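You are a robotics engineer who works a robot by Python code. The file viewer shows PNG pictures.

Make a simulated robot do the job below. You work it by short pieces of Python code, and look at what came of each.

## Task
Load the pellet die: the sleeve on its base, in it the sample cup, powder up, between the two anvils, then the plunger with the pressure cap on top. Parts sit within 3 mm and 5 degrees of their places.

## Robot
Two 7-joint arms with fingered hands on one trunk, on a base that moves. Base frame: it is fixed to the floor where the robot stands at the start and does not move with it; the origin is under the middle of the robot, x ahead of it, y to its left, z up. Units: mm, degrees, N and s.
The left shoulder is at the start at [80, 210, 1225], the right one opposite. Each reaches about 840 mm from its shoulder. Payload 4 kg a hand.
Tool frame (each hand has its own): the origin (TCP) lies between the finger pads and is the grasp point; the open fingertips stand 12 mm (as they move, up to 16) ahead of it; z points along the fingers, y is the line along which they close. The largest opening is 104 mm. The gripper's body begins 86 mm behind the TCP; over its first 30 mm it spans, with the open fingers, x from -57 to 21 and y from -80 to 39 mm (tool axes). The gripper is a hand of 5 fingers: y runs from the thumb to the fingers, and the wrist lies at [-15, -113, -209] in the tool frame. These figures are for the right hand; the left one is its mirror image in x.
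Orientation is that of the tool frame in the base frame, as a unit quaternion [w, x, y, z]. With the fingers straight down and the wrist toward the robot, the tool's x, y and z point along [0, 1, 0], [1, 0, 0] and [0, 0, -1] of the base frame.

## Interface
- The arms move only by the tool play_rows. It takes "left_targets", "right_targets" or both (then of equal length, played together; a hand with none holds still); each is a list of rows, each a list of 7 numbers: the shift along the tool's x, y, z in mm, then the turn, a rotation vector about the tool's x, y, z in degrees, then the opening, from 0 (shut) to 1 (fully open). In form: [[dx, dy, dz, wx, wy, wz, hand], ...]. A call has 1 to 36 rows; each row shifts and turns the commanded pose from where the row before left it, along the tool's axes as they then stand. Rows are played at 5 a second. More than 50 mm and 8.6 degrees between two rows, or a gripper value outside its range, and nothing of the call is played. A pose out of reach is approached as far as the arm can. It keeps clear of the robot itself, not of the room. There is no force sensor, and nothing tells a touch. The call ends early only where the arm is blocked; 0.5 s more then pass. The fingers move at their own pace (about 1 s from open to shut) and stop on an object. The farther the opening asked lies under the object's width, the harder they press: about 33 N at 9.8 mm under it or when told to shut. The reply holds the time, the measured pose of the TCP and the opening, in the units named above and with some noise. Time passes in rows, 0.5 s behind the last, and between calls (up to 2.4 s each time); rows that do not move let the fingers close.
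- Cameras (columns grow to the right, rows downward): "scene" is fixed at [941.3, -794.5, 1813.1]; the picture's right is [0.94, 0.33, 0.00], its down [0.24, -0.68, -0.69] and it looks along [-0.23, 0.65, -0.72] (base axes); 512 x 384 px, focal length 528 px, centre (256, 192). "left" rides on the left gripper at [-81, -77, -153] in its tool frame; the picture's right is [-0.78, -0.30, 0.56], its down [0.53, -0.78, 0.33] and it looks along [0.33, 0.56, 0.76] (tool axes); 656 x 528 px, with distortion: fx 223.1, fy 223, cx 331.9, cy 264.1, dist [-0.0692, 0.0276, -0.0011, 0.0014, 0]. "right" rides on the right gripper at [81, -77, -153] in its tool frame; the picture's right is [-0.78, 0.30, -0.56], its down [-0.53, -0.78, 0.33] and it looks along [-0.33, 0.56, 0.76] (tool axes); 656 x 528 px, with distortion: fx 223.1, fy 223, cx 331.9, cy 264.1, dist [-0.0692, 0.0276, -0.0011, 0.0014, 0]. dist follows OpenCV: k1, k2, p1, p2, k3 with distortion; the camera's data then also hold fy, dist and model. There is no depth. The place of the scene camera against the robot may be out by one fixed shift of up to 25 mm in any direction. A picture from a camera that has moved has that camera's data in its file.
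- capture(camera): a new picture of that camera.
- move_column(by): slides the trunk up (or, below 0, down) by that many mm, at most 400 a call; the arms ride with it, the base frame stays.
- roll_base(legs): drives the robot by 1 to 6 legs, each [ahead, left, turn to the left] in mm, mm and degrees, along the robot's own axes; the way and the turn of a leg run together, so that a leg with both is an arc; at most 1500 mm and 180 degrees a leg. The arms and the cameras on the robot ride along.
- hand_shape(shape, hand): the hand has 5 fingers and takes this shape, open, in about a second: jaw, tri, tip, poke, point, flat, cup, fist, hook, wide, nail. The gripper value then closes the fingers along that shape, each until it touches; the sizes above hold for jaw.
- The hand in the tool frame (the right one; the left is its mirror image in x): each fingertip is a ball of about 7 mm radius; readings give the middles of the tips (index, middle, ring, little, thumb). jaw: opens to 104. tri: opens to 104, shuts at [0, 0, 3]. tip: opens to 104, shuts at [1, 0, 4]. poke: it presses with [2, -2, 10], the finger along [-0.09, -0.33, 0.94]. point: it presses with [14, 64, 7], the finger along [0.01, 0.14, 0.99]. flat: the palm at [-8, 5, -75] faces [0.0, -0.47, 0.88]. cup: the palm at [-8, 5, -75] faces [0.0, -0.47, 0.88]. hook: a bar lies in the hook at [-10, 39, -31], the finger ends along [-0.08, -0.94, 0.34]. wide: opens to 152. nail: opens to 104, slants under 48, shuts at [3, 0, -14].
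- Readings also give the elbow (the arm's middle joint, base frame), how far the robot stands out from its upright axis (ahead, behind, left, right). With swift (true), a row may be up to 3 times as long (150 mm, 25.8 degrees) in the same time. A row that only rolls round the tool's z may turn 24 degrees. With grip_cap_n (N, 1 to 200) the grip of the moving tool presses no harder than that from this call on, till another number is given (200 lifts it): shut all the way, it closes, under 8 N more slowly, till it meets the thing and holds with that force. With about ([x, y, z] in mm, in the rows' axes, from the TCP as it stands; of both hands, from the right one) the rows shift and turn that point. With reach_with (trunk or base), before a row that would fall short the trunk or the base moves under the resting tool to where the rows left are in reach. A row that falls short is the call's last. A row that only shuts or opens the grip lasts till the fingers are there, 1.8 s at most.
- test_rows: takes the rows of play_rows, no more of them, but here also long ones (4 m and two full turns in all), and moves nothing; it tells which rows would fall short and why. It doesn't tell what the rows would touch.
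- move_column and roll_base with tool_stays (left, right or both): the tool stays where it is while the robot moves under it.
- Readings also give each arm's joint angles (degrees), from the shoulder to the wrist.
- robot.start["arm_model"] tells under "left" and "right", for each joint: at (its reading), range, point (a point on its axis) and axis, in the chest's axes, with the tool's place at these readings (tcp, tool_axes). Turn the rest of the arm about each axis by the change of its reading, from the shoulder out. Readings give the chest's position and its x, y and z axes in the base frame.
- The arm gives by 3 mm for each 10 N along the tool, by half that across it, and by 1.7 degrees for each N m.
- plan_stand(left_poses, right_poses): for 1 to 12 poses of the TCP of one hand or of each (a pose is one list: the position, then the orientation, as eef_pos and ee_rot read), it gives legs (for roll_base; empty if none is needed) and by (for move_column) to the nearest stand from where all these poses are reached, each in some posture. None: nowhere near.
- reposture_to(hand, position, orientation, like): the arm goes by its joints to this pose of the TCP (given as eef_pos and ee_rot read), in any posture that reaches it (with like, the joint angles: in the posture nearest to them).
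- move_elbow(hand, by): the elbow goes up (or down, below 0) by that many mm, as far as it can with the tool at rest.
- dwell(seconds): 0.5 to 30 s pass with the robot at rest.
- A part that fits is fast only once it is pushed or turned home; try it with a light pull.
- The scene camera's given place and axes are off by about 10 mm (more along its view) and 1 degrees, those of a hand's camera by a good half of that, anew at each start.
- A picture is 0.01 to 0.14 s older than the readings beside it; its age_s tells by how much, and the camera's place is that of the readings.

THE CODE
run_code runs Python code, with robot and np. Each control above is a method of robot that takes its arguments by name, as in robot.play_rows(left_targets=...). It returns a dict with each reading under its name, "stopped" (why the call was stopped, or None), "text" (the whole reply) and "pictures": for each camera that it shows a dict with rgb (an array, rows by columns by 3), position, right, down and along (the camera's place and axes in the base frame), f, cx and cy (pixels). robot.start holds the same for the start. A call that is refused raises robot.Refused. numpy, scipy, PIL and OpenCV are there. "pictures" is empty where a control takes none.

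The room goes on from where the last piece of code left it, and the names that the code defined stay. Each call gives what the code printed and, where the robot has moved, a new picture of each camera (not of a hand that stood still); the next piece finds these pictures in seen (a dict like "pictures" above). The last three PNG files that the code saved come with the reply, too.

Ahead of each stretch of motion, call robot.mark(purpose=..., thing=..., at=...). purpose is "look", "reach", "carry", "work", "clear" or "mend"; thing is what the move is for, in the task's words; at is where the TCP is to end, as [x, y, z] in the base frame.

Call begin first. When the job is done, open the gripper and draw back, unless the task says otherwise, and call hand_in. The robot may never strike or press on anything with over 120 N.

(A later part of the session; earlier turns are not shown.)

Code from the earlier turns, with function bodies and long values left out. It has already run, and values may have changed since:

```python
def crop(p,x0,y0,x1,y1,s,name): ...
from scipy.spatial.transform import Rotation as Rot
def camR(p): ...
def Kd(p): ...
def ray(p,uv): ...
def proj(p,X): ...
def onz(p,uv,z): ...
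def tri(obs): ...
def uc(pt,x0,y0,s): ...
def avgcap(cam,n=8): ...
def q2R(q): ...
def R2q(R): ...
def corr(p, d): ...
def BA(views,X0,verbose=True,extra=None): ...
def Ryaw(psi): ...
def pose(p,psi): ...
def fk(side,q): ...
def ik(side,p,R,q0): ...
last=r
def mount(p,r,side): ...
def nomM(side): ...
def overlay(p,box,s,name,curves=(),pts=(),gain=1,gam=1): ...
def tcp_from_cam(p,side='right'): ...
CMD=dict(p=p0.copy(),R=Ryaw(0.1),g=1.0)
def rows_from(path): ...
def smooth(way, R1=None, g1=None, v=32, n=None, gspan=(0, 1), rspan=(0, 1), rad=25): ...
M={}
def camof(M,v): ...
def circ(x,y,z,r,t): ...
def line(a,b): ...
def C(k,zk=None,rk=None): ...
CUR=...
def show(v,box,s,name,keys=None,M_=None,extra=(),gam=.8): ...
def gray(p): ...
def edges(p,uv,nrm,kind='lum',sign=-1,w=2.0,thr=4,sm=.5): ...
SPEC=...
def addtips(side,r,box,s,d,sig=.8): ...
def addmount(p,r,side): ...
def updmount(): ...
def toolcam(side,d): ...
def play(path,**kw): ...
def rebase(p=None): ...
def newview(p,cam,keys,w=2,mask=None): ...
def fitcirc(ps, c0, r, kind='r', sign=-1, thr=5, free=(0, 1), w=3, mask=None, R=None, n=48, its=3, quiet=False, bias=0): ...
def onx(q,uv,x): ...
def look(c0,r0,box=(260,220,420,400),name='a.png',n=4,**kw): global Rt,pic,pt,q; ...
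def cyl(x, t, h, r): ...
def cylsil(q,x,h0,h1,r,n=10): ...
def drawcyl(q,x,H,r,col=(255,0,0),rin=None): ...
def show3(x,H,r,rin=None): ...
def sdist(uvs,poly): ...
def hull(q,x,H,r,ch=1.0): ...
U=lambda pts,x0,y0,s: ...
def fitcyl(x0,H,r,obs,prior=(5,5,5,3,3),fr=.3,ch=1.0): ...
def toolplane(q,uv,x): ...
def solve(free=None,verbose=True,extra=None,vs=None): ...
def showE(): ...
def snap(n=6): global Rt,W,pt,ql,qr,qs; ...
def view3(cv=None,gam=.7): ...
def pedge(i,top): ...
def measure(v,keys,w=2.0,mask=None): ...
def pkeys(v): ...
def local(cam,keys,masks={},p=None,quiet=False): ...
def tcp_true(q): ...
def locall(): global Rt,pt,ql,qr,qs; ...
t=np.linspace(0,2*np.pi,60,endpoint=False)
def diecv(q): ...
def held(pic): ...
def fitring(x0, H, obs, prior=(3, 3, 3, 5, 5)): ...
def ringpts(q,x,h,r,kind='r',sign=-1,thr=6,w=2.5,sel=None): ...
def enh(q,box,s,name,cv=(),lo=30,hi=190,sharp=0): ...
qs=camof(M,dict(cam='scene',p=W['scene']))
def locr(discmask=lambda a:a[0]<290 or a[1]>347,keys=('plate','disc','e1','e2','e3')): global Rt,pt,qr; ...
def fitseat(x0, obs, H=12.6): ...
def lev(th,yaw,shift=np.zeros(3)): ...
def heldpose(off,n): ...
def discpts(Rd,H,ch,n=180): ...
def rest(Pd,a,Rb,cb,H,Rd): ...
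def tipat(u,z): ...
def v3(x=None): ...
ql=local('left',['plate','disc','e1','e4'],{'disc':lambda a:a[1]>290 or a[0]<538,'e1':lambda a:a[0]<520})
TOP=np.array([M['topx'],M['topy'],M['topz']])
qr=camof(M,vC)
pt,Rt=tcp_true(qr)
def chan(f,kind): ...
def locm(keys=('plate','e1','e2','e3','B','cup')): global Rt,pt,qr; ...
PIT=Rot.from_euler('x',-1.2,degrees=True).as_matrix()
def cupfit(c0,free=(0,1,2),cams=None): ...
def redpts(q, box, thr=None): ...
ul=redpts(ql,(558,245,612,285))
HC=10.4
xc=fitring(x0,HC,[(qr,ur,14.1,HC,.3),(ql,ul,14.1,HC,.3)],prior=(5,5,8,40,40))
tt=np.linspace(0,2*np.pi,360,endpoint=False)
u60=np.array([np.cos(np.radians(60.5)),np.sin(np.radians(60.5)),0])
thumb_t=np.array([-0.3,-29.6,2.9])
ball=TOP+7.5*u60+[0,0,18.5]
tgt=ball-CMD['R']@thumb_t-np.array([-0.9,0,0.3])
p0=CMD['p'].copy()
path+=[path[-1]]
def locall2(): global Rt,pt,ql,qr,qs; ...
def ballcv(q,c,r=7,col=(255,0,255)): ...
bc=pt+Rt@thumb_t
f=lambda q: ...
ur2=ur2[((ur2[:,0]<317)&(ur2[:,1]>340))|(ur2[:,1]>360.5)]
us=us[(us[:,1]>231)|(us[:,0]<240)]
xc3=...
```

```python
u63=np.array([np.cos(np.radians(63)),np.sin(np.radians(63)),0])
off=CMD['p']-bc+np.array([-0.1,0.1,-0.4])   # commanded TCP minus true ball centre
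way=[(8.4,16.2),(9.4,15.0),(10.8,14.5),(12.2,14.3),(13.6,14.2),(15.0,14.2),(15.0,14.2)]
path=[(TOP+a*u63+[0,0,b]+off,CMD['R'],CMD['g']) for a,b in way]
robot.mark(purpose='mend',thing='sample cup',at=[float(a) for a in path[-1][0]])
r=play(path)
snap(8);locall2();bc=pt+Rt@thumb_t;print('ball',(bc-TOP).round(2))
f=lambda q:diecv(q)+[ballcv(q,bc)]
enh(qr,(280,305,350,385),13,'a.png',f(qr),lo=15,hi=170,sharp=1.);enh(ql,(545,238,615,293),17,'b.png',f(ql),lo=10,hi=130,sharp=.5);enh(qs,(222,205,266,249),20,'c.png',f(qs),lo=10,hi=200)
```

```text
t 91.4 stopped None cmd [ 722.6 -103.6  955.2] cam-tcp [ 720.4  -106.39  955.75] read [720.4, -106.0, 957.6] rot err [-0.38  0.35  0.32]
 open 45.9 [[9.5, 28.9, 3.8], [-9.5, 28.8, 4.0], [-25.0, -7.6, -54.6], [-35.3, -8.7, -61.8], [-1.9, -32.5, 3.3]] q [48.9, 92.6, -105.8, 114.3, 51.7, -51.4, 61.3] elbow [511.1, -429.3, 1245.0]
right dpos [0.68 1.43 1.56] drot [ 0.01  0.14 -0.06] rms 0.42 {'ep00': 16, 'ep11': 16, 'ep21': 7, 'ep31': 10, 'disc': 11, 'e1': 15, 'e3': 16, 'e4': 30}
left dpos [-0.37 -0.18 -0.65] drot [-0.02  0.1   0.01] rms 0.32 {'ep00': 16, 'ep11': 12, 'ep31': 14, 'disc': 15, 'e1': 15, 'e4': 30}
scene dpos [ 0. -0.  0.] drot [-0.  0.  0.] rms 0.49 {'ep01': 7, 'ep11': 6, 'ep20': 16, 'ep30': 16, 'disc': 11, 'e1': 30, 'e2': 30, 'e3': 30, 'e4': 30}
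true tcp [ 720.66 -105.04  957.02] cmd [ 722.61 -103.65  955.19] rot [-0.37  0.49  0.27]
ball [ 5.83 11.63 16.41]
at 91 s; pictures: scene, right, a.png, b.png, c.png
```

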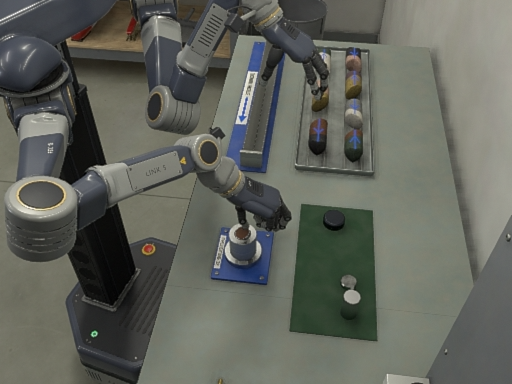

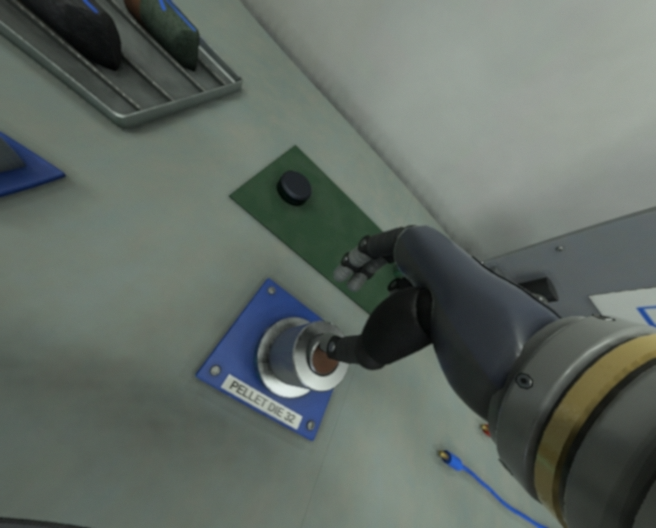

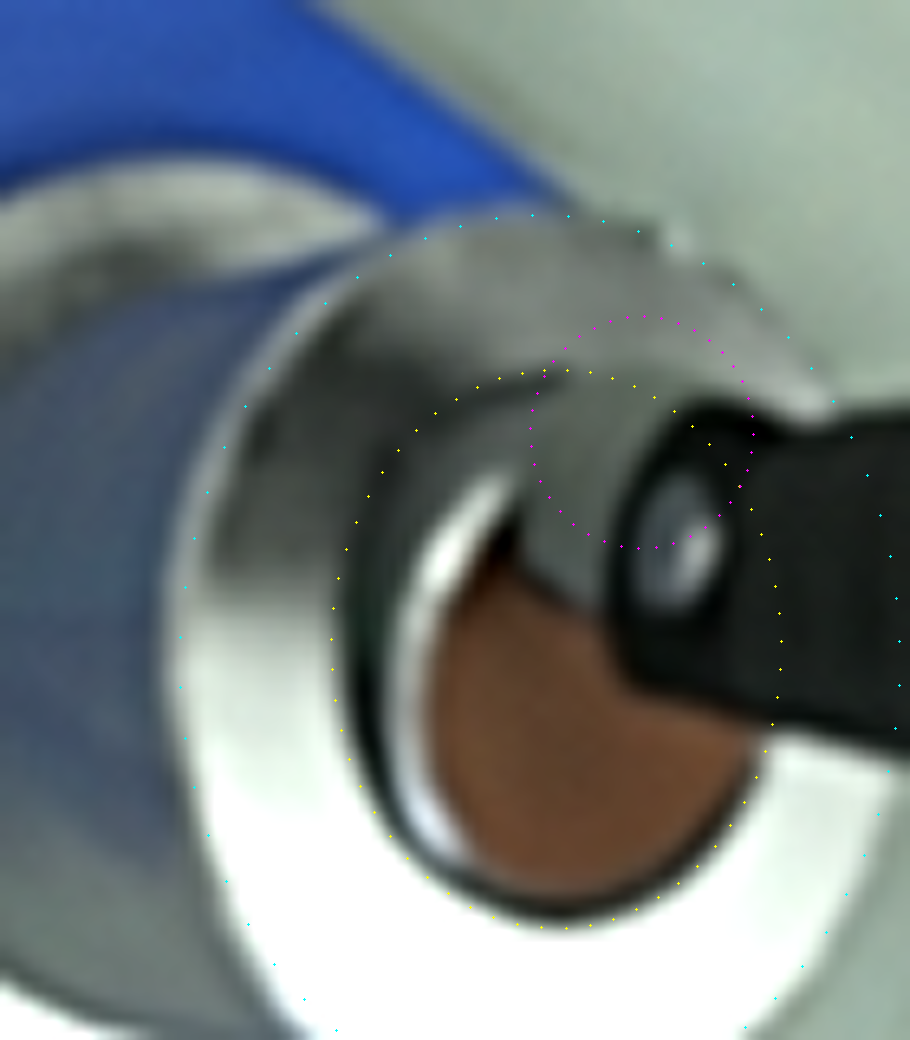

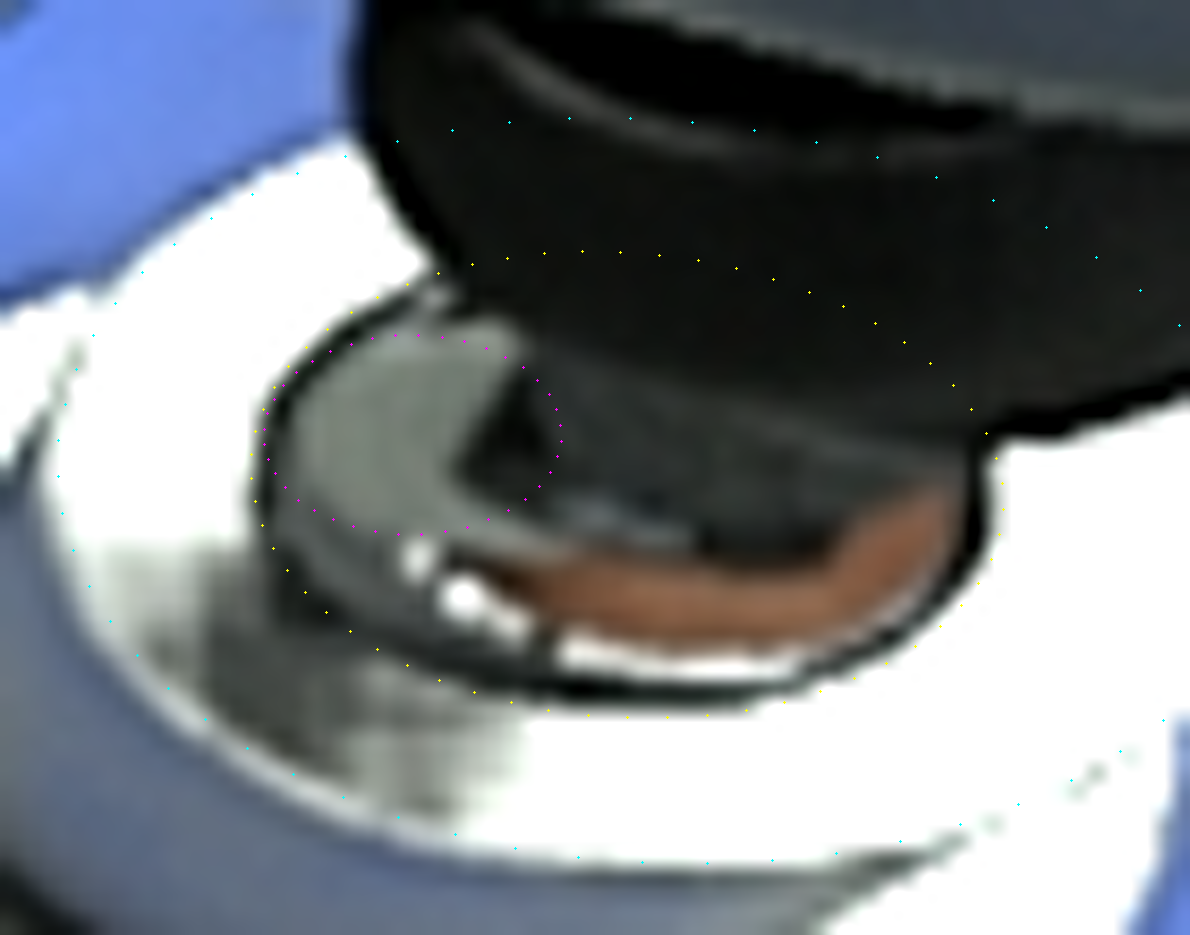

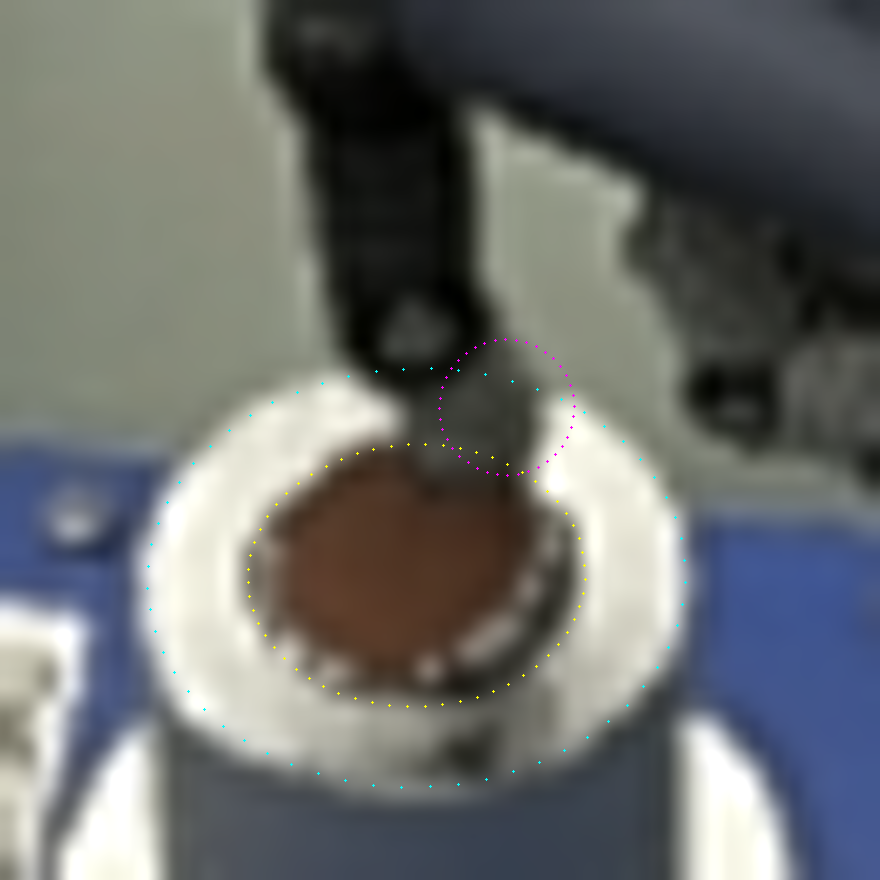

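```python
p0=CMD['p'].copy()
path=[(p0+[0,0,0.4],CMD['R'],CMD['g']),(p0+[0,0,0.7],CMD['R'],CMD['g']),(p0+[0,0,0.7],CMD['R'],CMD['g'])]
robot.mark(purpose='mend',thing='sample cup',at=[float(a) for a in path[-1][0]])
r=play(path,grip_cap_n=12)
def chk():
    global bc
    snap(8);locall2();bc=pt+Rt@np.array(last['right_fingertips'][4]);print('ball',(bc-TOP).round(2))
    f=lambda q:diecv(q)+[ballcv(q,bc)]
    enh(qr,(280,305,350,385),13,'a.png',f(qr),lo=15,hi=170,sharp=1.);enh(ql,(545,238,615,293),17,'b.png',f(ql),lo=10,hi=130,sharp=.5);enh(qs,(222,205,266,249),20,'c.png',f(qs),lo=10,hi=200)
chk()
```

```text
t 92.5 stopped None cmd [ 722.6 -103.6  955.9] cam-tcp [ 722.84 -104.78  953.76] read [721.9, -104.2, 955.4] rot err [-0.16 -0.09  0.16]
 open 44.4 [[9.5, 28.9, 3.8], [-9.5, 28.8, 4.0], [-25.0, -7.6, -54.6], [-35.3, -8.7, -61.8], [0.0, -28.7, 3.2]] q [49.1, 92.0, -106.1, 114.5, 50.4, -51.4, 62.0] elbow [512.2, -429.9, 1242.6]
right dpos [-0.66  0.87  1.84] drot [ 0.05  0.24 -0.06] rms 0.46 {'ep00': 16, 'ep11': 16, 'ep21': 7, 'ep31': 10, 'disc': 14, 'e1': 15, 'e3': 15, 'e4': 30}
left dpos [-0.58 -0.59 -0.66] drot [0.02 0.08 0.  ] rms 0.37 {'ep00': 16, 'ep11': 12, 'ep21': 4, 'ep31': 14, 'disc': 18, 'e1': 15, 'e4': 30}
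scene dpos [ 0.  0. -0.] drot [-0. -0. -0.] rms 0.61 {'ep01': 8, 'ep11': 13, 'ep20': 16, 'ep30': 16, 'disc': 11, 'e1': 30, 'e2': 30, 'e3': 30, 'e4': 30}
true tcp [ 721.49 -103.88  955.08] cmd [ 722.61 -103.65  955.89] rot [-0.1   0.14  0.11]
ball [ 7.4  13.47 13.98]
at 92 s; pictures: scene, a.png, b.png, c.png
```

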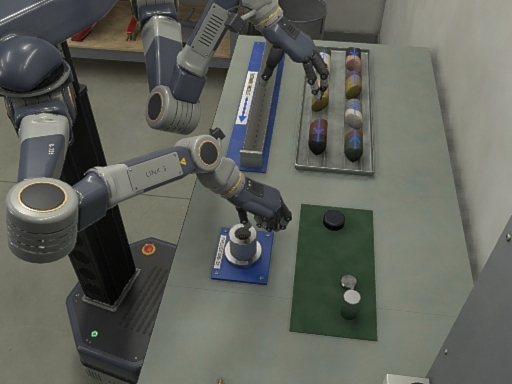

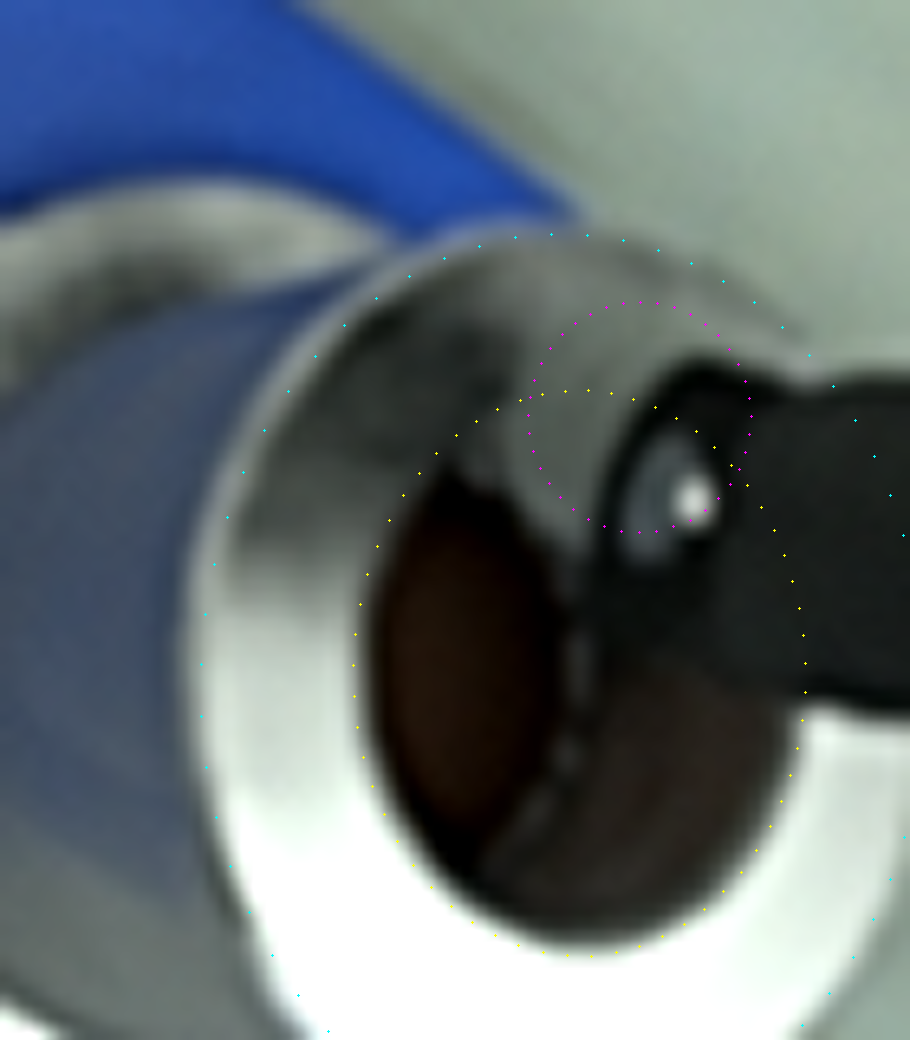

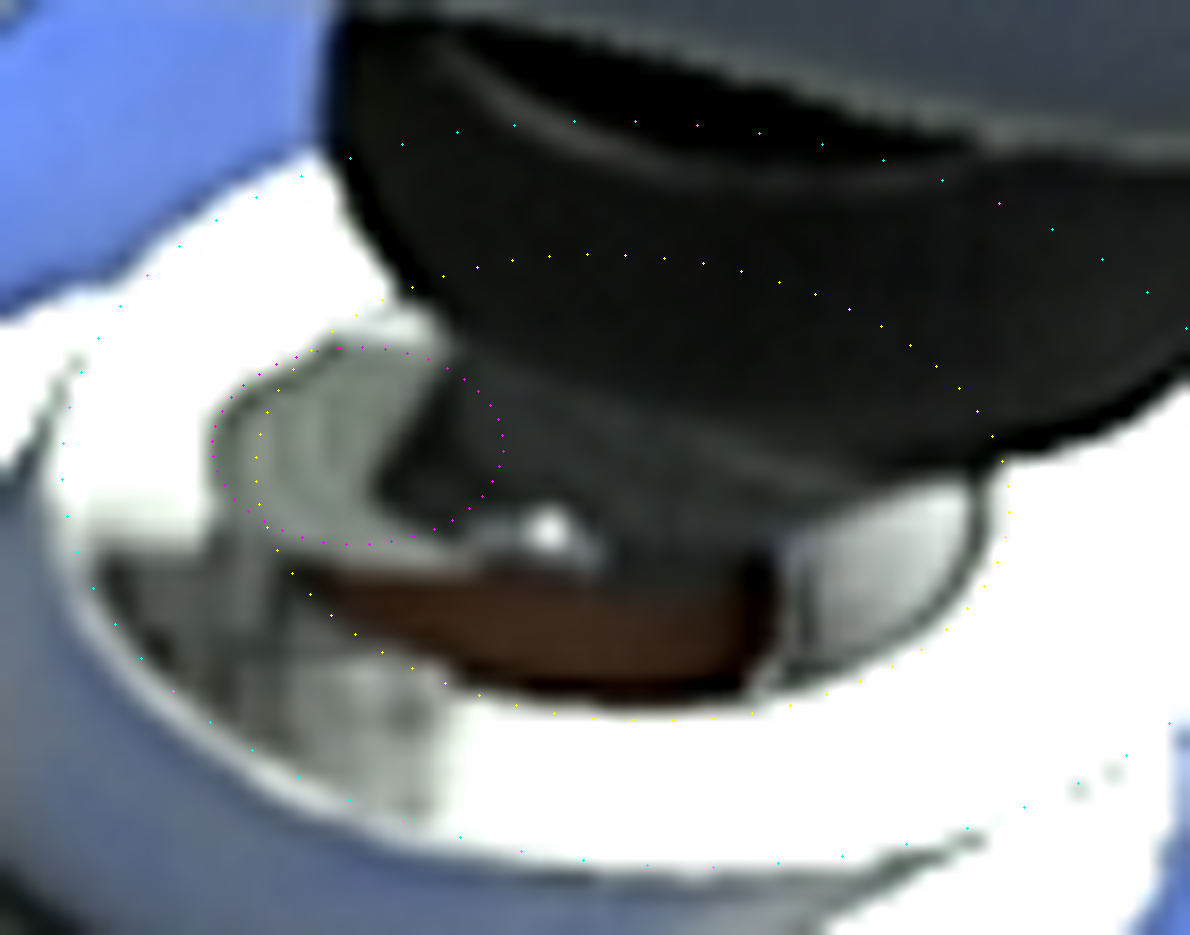

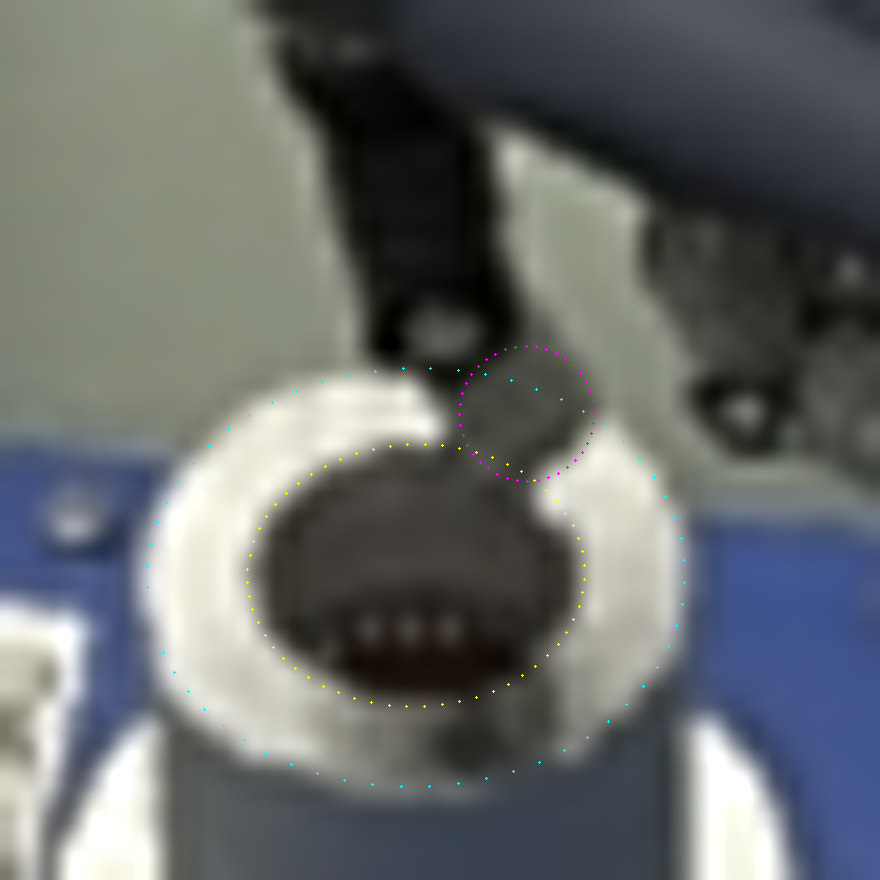

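```python
f=lambda q:diecv(q)+[(proj(q,circ(TOP[0],TOP[1],911.0,15.0,t)),(0,255,0))]
enh(qr,(295,325,350,385),16,'a.png',f(qr),lo=10,hi=90,sharp=1.);enh(ql,(545,238,615,293),17,'b.png',f(ql),lo=10,hi=130,sharp=.5);enh(qs,(226,220,260,249),26,'c.png',f(qs),lo=10,hi=110)
for nm,q,px in (('r',qr,[U([(580,660)],280,305,13)[0],U([(567,757)],280,305,13)[0],U([(535,815)],280,305,13)[0]]),('l',ql,[U([(792,600)],545,238,17)[0],U([(775,675)],545,238,17)[0]]),('s',qs,[U([(370,630)],222,205,20)[0],U([(410,628)],222,205,20)[0],U([(450,630)],222,205,20)[0]])):
    for p in px:
        zs=np.arange(895,930,.1);rr=[np.linalg.norm((np.array(onz(q,np.array([p]),z)).reshape(-1)-TOP)[:2]) for z in zs]
        k=np.argmin(np.abs(np.array(rr)-15.0)+ (zs>925)*5);print(nm,p.round(1),'z',zs[k].round(1),(np.array(onz(q,np.array([p]),zs[k])).reshape(-1)-TOP).round(1))
```

```text
Traceback (most recent call last):
  File "code90", line 5, in <module>
    zs=np.arange(895,930,.1);rr=[np.linalg.norm((np.array(onz(q,np.array([p]),z)).reshape(-1)-TOP)[:2]) for z in zs]
                                                          ~~~^^^^^^^^^^^^^^^^^^^
  File "code2", line 17, in onz
    r=ray(p,uv);return p['position']+r*(z-p['position'][2])/r[2]
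  File "code2", line 10, in ray
    n=cv2.undistortPointsIter(np.array([[uv]],float),K,d,None,None,(3,100,1e-9))[0,0]
      ~~~~~~~~~~~~~~~~~~~~~~~^^^^^^^^^^^^^^^^^^^^^^^^^^^^^^^^^^^^^^^^^^^^^^^^^^^
cv2.error: OpenCV(4.12.0) /io/opencv/modules/core/src/matrix_transform.cpp:181: error: (-215:Assertion failed) _src.dims() <= 2 && esz <= 32 in function 'transpose'
at 92 s; pictures: a.png, b.png, c.png
```

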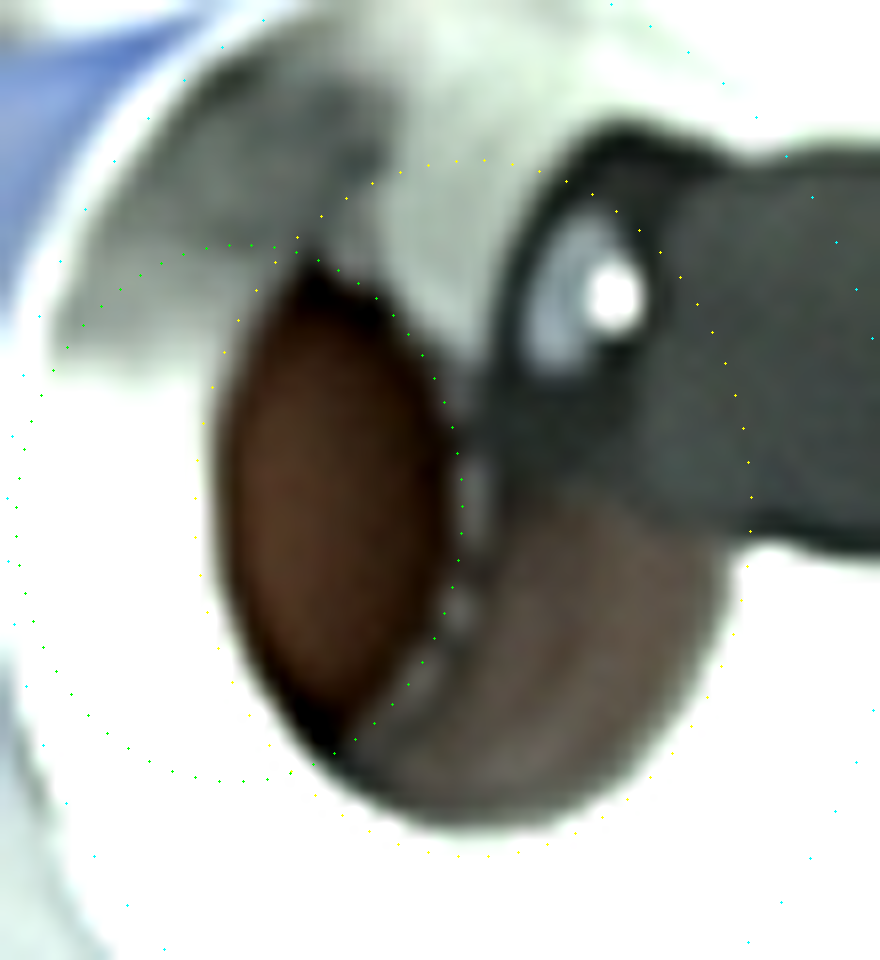

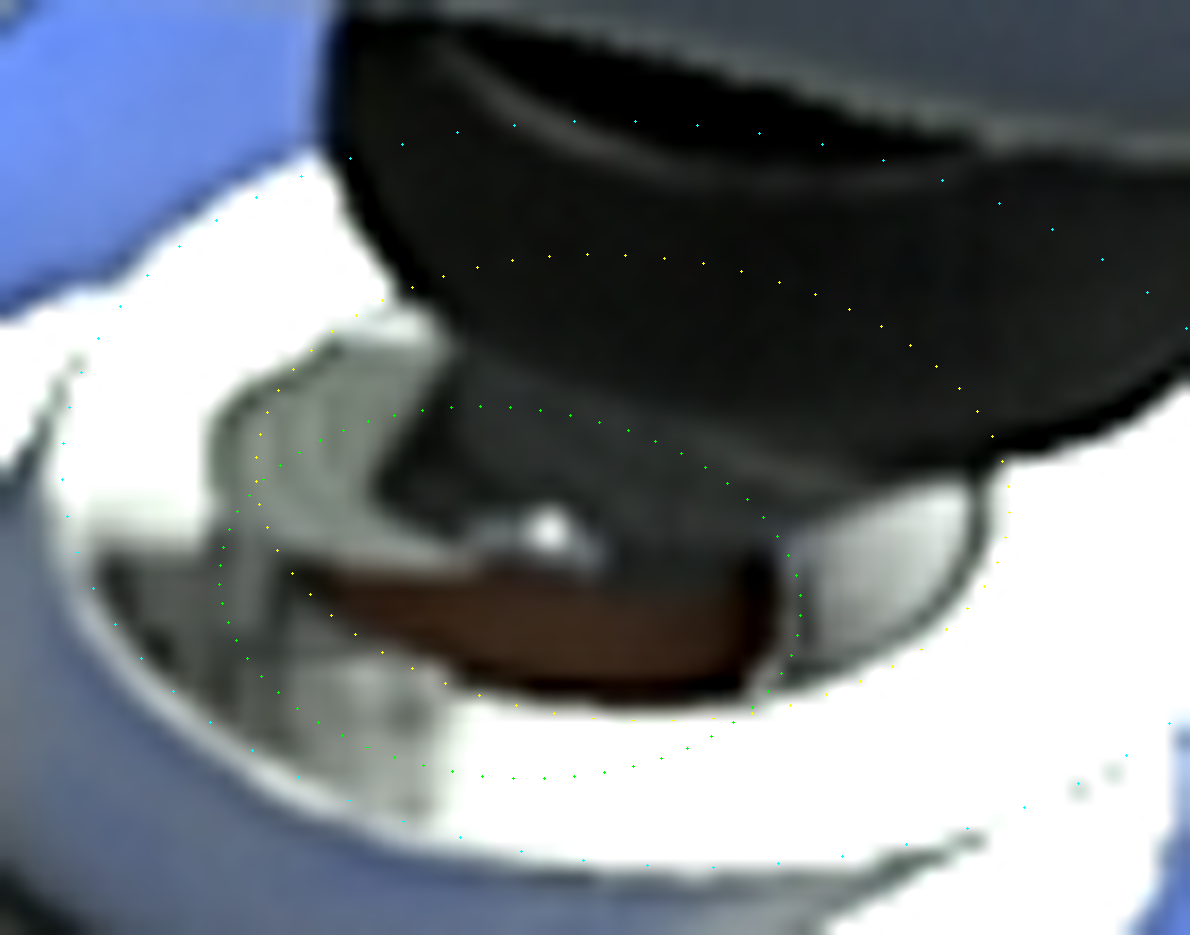

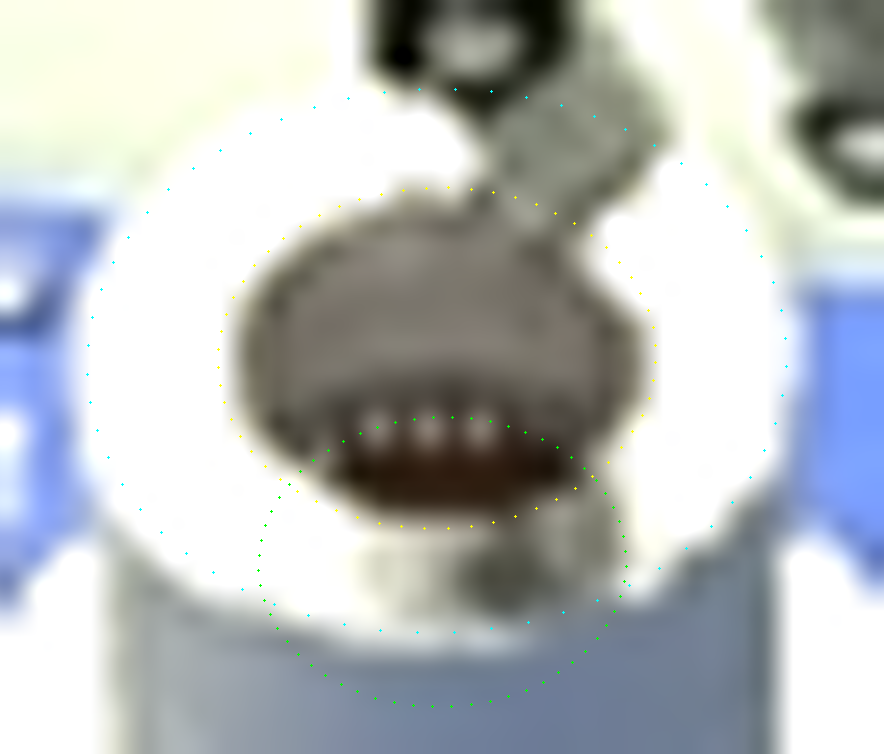

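```python
PIT2=Rot.from_euler('x',-1.7,degrees=True).as_matrix()
print(np.round(PIT,4),np.round(PIT2,4))
RB=Ryaw(57)@PIT2
Bc=np.array([M['Bx'],M['By'],872.8])
tgt=Bc-RB@np.array([0,0.9,2.0])+[1.3,0.3,1.0]+[0,0,17]
pathB=smooth([CMD['p']+[55,-4,8],tgt+[-25,2,35],tgt],R1=RB,g1=0.41,v=30,rad=45,rspan=(0,.85))
pathB+=[pathB[-1]]
for q,Q,g in pathB: print(q.round(1),np.degrees(np.arctan2(Q[1,1],Q[0,1])).round(1))
rr=robot.test_rows(right_targets=rows_from(pathB+[(tgt-[0,0,18],RB,0.41)]));print(rr['text'][:1500])
```

```text
[[ 1.     -0.      0.    ]
 [ 0.      0.9998  0.0209]
 [-0.     -0.0209  0.9998]] [[ 1.     -0.      0.    ]
 [ 0.      0.9996  0.0297]
 [-0.     -0.0297  0.9996]]
[ 727.7 -104.   956.6] 21.2
[ 741.5 -105.   958.6] 24.4
[ 762.2 -106.6  960.8] 29.0
[ 787.8 -108.8  958.6] 34.5
[ 815.8 -111.5  952.1] 40.4
[ 844.2 -114.3  943.5] 46.2
[ 871.4 -117.1  934.3] 51.2
[ 894.3 -119.3  922.7] 54.9
[ 909.2 -120.6  908.3] 56.8
[ 917.4 -121.3  896.9] 57.0
[ 920.3 -121.5  892.8] 57.0
[ 920.3 -121.5  892.8] 57.0
every row is in reach
right fingertips at the last pose, as now bent (base frame): [[928.0, -92.0, 872.0], [943.0, -102.0, 872.0], [936.0, -142.0, 930.0], [944.0, -149.0, 937.0], [904.0, -145.0, 871.0]]
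at 92 s; pictures: scene
```

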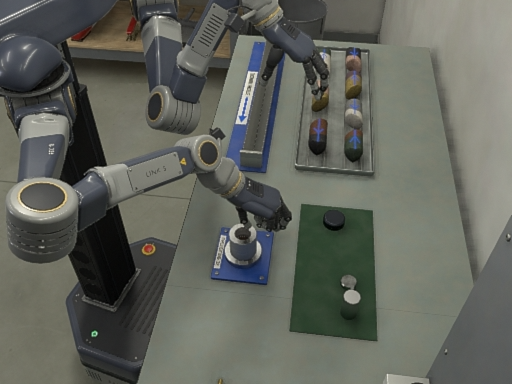

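```python
pathB=[(q,Q,0.42) for q,Q,g in pathB]
robot.mark(purpose='reach',thing='second anvil',at=[float(a) for a in tgt-[0,0,17]])
r=play(pathB,grip_cap_n=6)
snap(8)
f=lambda q:[(proj(q,circ(M['Bx'],M['By'],M['Bz'],15.8,t)),(0,255,255)),(proj(q,circ(M['Bx'],M['By'],860.6,15.8,t)),(255,255,0)),(proj(q,circ(M['plgx'],M['plgy'],M['plgz'],15.6,t)),(0,255,255))]
enh(qr,(270,245,390,365),8,'a.png',f(qr),lo=10,hi=200,sharp=1.)
```

```text
t 95.4 stopped None cmd [ 920.3 -121.5  892.8] cam-tcp [ 919.72 -121.15  891.69] read [918.4, -121.9, 893.4] rot err [-0.2  -0.06  0.08]
 open 44.4 [[9.5, 28.9, 3.8], [-9.5, 28.8, 4.0], [-25.0, -7.6, -54.6], [-35.3, -8.7, -61.8], [0.0, -28.7, 3.2]] q [25.2, 75.8, -90.2, 41.0, 111.2, -52.0, -53.7] elbow [583.9, -330.8, 1153.6]
at 95 s; pictures: scene, right, a.png
```

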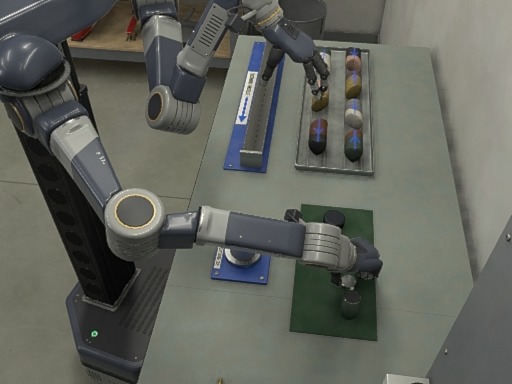

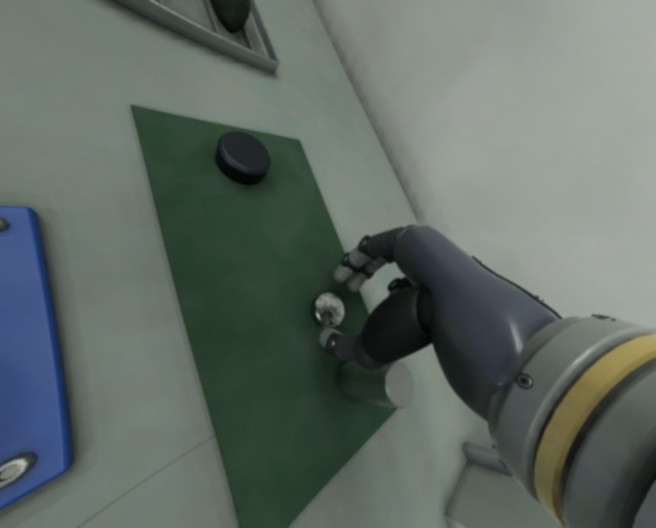

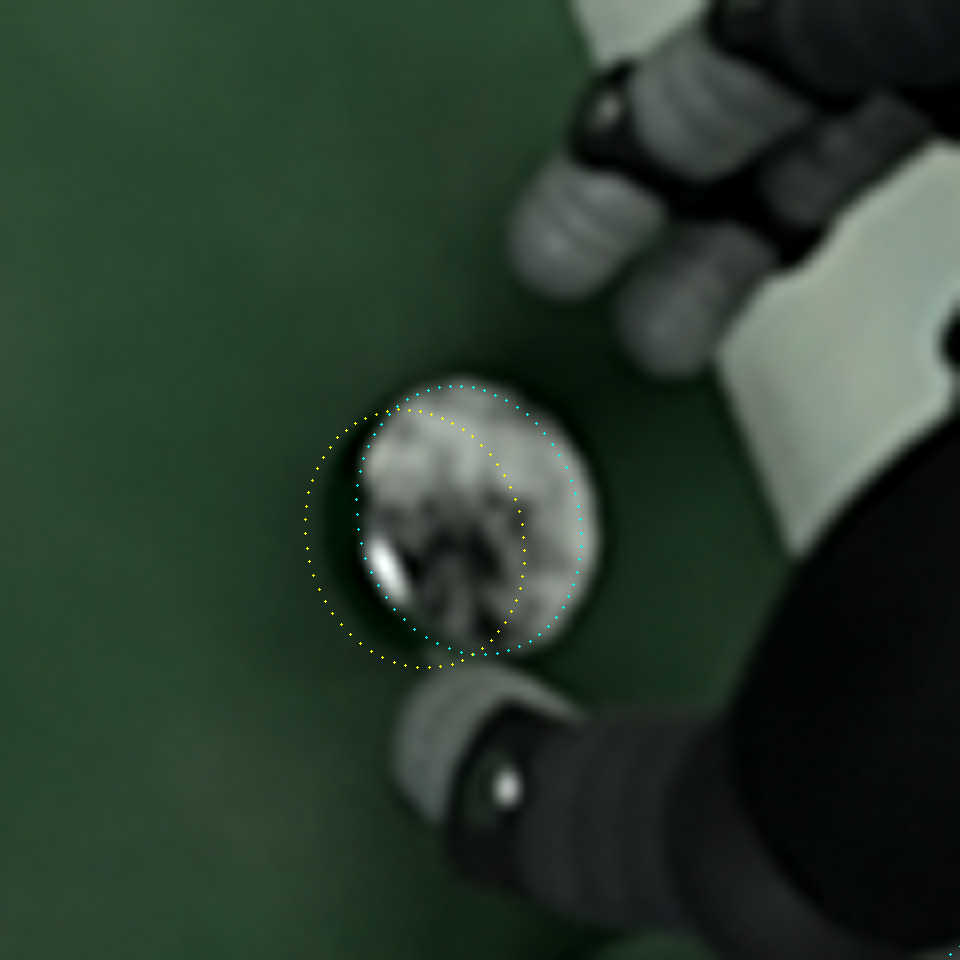

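```python
print(list(CUR.keys()));print(SPEC)
m=lambda a:a[0]<361 or a[1]>415
m2=lambda a:(a[0]<340 and a[1]<245) or a[0]<300 or a[1]>420
qr=local('right',['e1','e2','e3','e4','B','plg'],{'e1':m2,'e2':m2,'e3':m2,'e4':m2,'plg':lambda a:a[1]>368});pt,Rt=tcp_true(qr)
print('true tcp',pt.round(2),'cmd',CMD['p'].round(2),'rot',Rot.from_matrix(Rt@CMD['R'].T).as_rotvec(degrees=True).round(2))
f=lambda q:[(proj(q,circ(M['Bx'],M['By'],M['Bz'],15.8,t)),(0,255,255)),(proj(q,circ(M['Bx'],M['By'],860.6,15.8,t)),(255,255,0)),(proj(q,circ(M['plgx'],M['plgy'],M['plgz'],15.6,t)),(0,255,255)),(proj(q,circ(M['plgx'],M['plgy'],860.6,15.6,t)),(255,255,0)),(proj(q,circ(M['capx'],M['capy'],M['capz'],23,t)),(0,255,255)),(proj(q,circ(M['capx'],M['capy'],860.6,25,t)),(255,255,0))]+[(proj(q,CUR[k](M,np.linspace(0,1,60))),(255,0,0)) for k in('e1','e2','e3','e4')]
enh(qr,(295,280,425,420),8,'a.png',f(qr),lo=10,hi=130,sharp=1.)
enh(qr,(200,115,290,200),11,'b.png',f(qr),lo=5,hi=110,sharp=1.)
enh(qr,(100,80,450,528),2.4,'c.png',f(qr),lo=5,hi=200,sharp=1.)
```

```text
['e1', 'e2', 'e3', 'e4', 'disc', 'boss', 'slv', 'bore', 'A', 'B', 'cup', 'plg', 'cap', 'ep00', 'ep01', 'ep10', 'ep11', 'ep20', 'ep21', 'ep30', 'ep31', 'top', 'tb']
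{'disc': ('r', -1, 12), 'boss': None, 'slv': ('r', -1, 8), 'bore': ('lum', 1, 8), 'A': ('r', -1, 8), 'B': ('r', -1, 8), 'cup': ('red', -1, 4), 'plg': ('r', -1, 8), 'e1': ('r', 1, 8), 'e2': ('r', 1, 8), 'e3': ('r', 1, 8), 'e4': ('r', 1, 8), 'ep00': ('blue', -1, 6), 'ep01': ('blue', -1, 6), 'ep10': ('blue', -1, 6), 'ep11': ('blue', -1, 6), 'ep20': ('blue', -1, 6), 'ep21': ('blue', -1, 6), 'ep30': ('blue', -1, 6), 'ep31': ('blue', -1, 6), 'top': ('r', -1, 10), 'tb': ('r', 1, 10)}
right dpos [-1.67  0.09 -1.42] drot [-0.02 -0.17 -0.02] rms 0.82 {'e1': 28, 'e2': 20, 'e3': 13, 'e4': 30, 'B': 24, 'plg': 9}
true tcp [ 918.51 -121.16  890.63] cmd [ 920.33 -121.49  892.77] rot [-0.21 -0.23  0.06]
at 95 s; pictures: a.png, b.png, c.png
```

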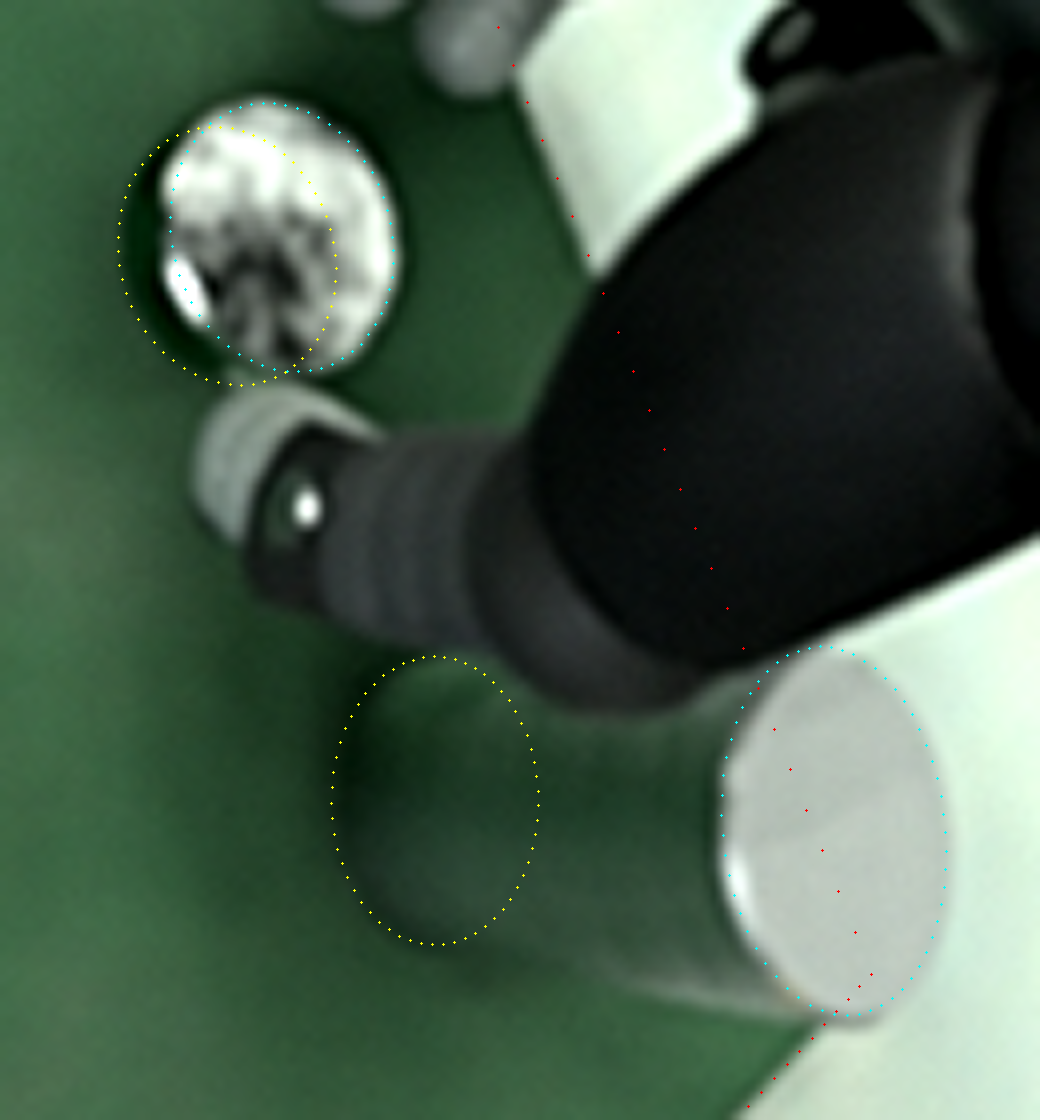

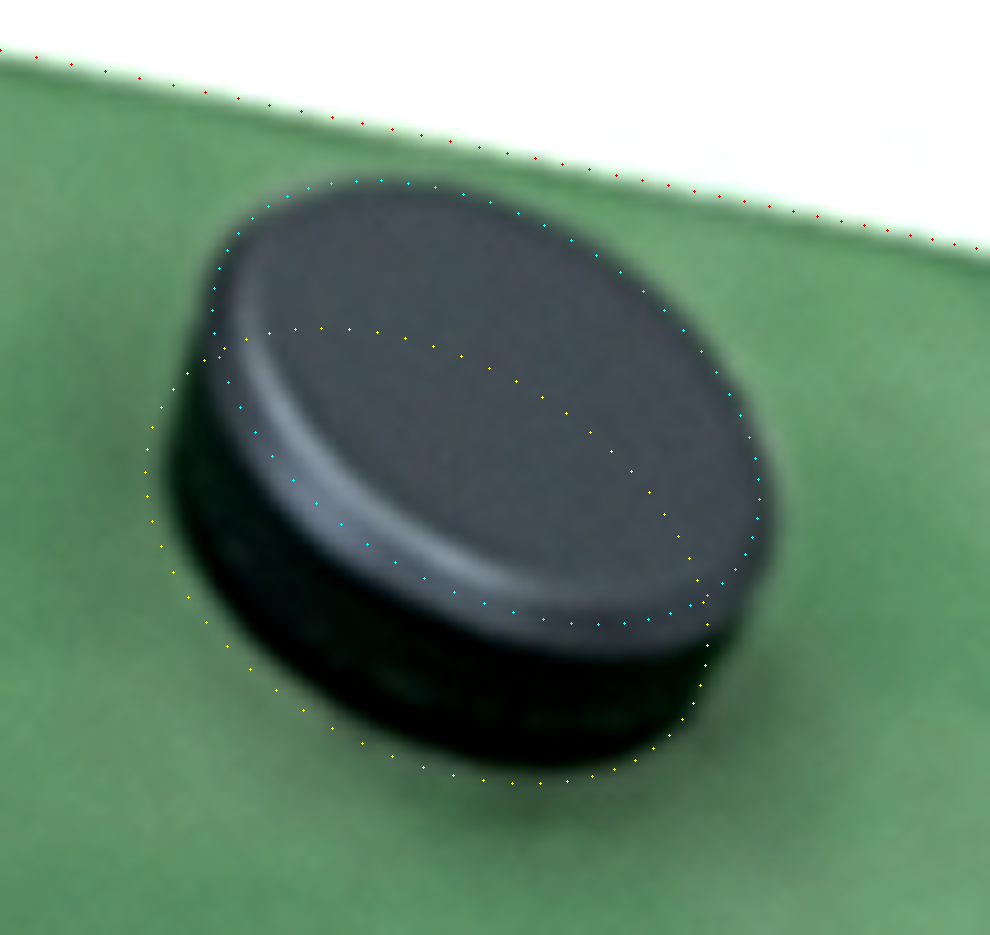

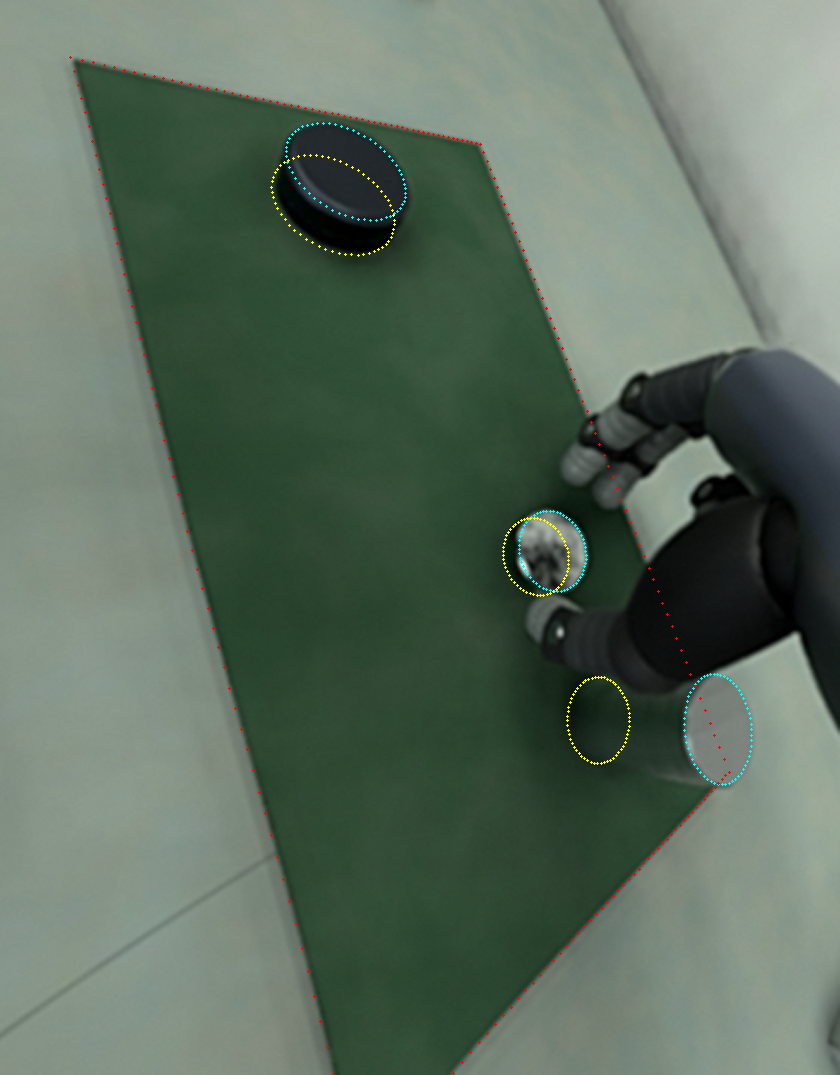

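```python
gB=Bc-RB@np.array([0,0.9,2.1]);print(gB)
tgt=gB+[1.5,-0.2,1.8]
robot.mark(purpose='reach',thing='second anvil',at=[float(a) for a in tgt])
path=smooth([tgt],n=4);path+=[path[-1]]
r=play(path)
def locB(keys=('e1','e2','e3','e4','B','plg')):
    global qr,pt,Rt
    snap(8)
    qr=local('right',list(keys),{'e1':m2,'e2':m2,'e3':m2,'e4':m2,'plg':lambda a:a[1]>372,'B':lambda a:a[1]<322});pt,Rt=tcp_true(qr)
    print('true tcp',pt.round(2),'cmd',CMD['p'].round(2),'rot',Rot.from_matrix(Rt@CMD['R'].T).as_rotvec(degrees=True).round(2))
locB();print('anvil top in tool',(Rt.T@(Bc-pt)).round(2))
f2=lambda q:f(q)+[ballcv(q,pt+Rt@np.array(v),7.5) for v in([9,28.8,4.1],[-9,28.8,4.1],[0,-29.4,2.9])]
enh(qr,(290,245,390,365),9,'a.png',f2(qr),lo=10,hi=150,sharp=1.)
```

```text
[ 919.03020685 -121.79692643  874.87237609]
t 96.5 stopped None cmd [ 920.5 -122.   876.7] cam-tcp [ 919.92 -122.37  875.63] read [920.0, -120.6, 875.6] rot err [-0.19 -0.02  0.06]
 open 44.4 [[9.5, 28.9, 3.8], [-9.5, 28.8, 4.0], [-25.0, -7.6, -54.6], [-35.3, -8.7, -61.8], [0.0, -28.7, 3.2]] q [24.2, 74.0, -89.5, 38.8, 111.0, -51.4, -55.8] elbow [584.1, -325.6, 1146.2]
right dpos [-1.08  0.47 -1.5 ] drot [ 0.08 -0.15  0.01] rms 0.86 {'e1': 27, 'e2': 19, 'e3': 11, 'e4': 30, 'B': 16, 'plg': 8}
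true tcp [ 919.22 -121.65  874.46] cmd [ 920.53 -122.    876.67] rot [-0.11 -0.17  0.08]
anvil top in tool [0.08 0.69 1.68]
at 97 s; pictures: scene, right, a.png
```

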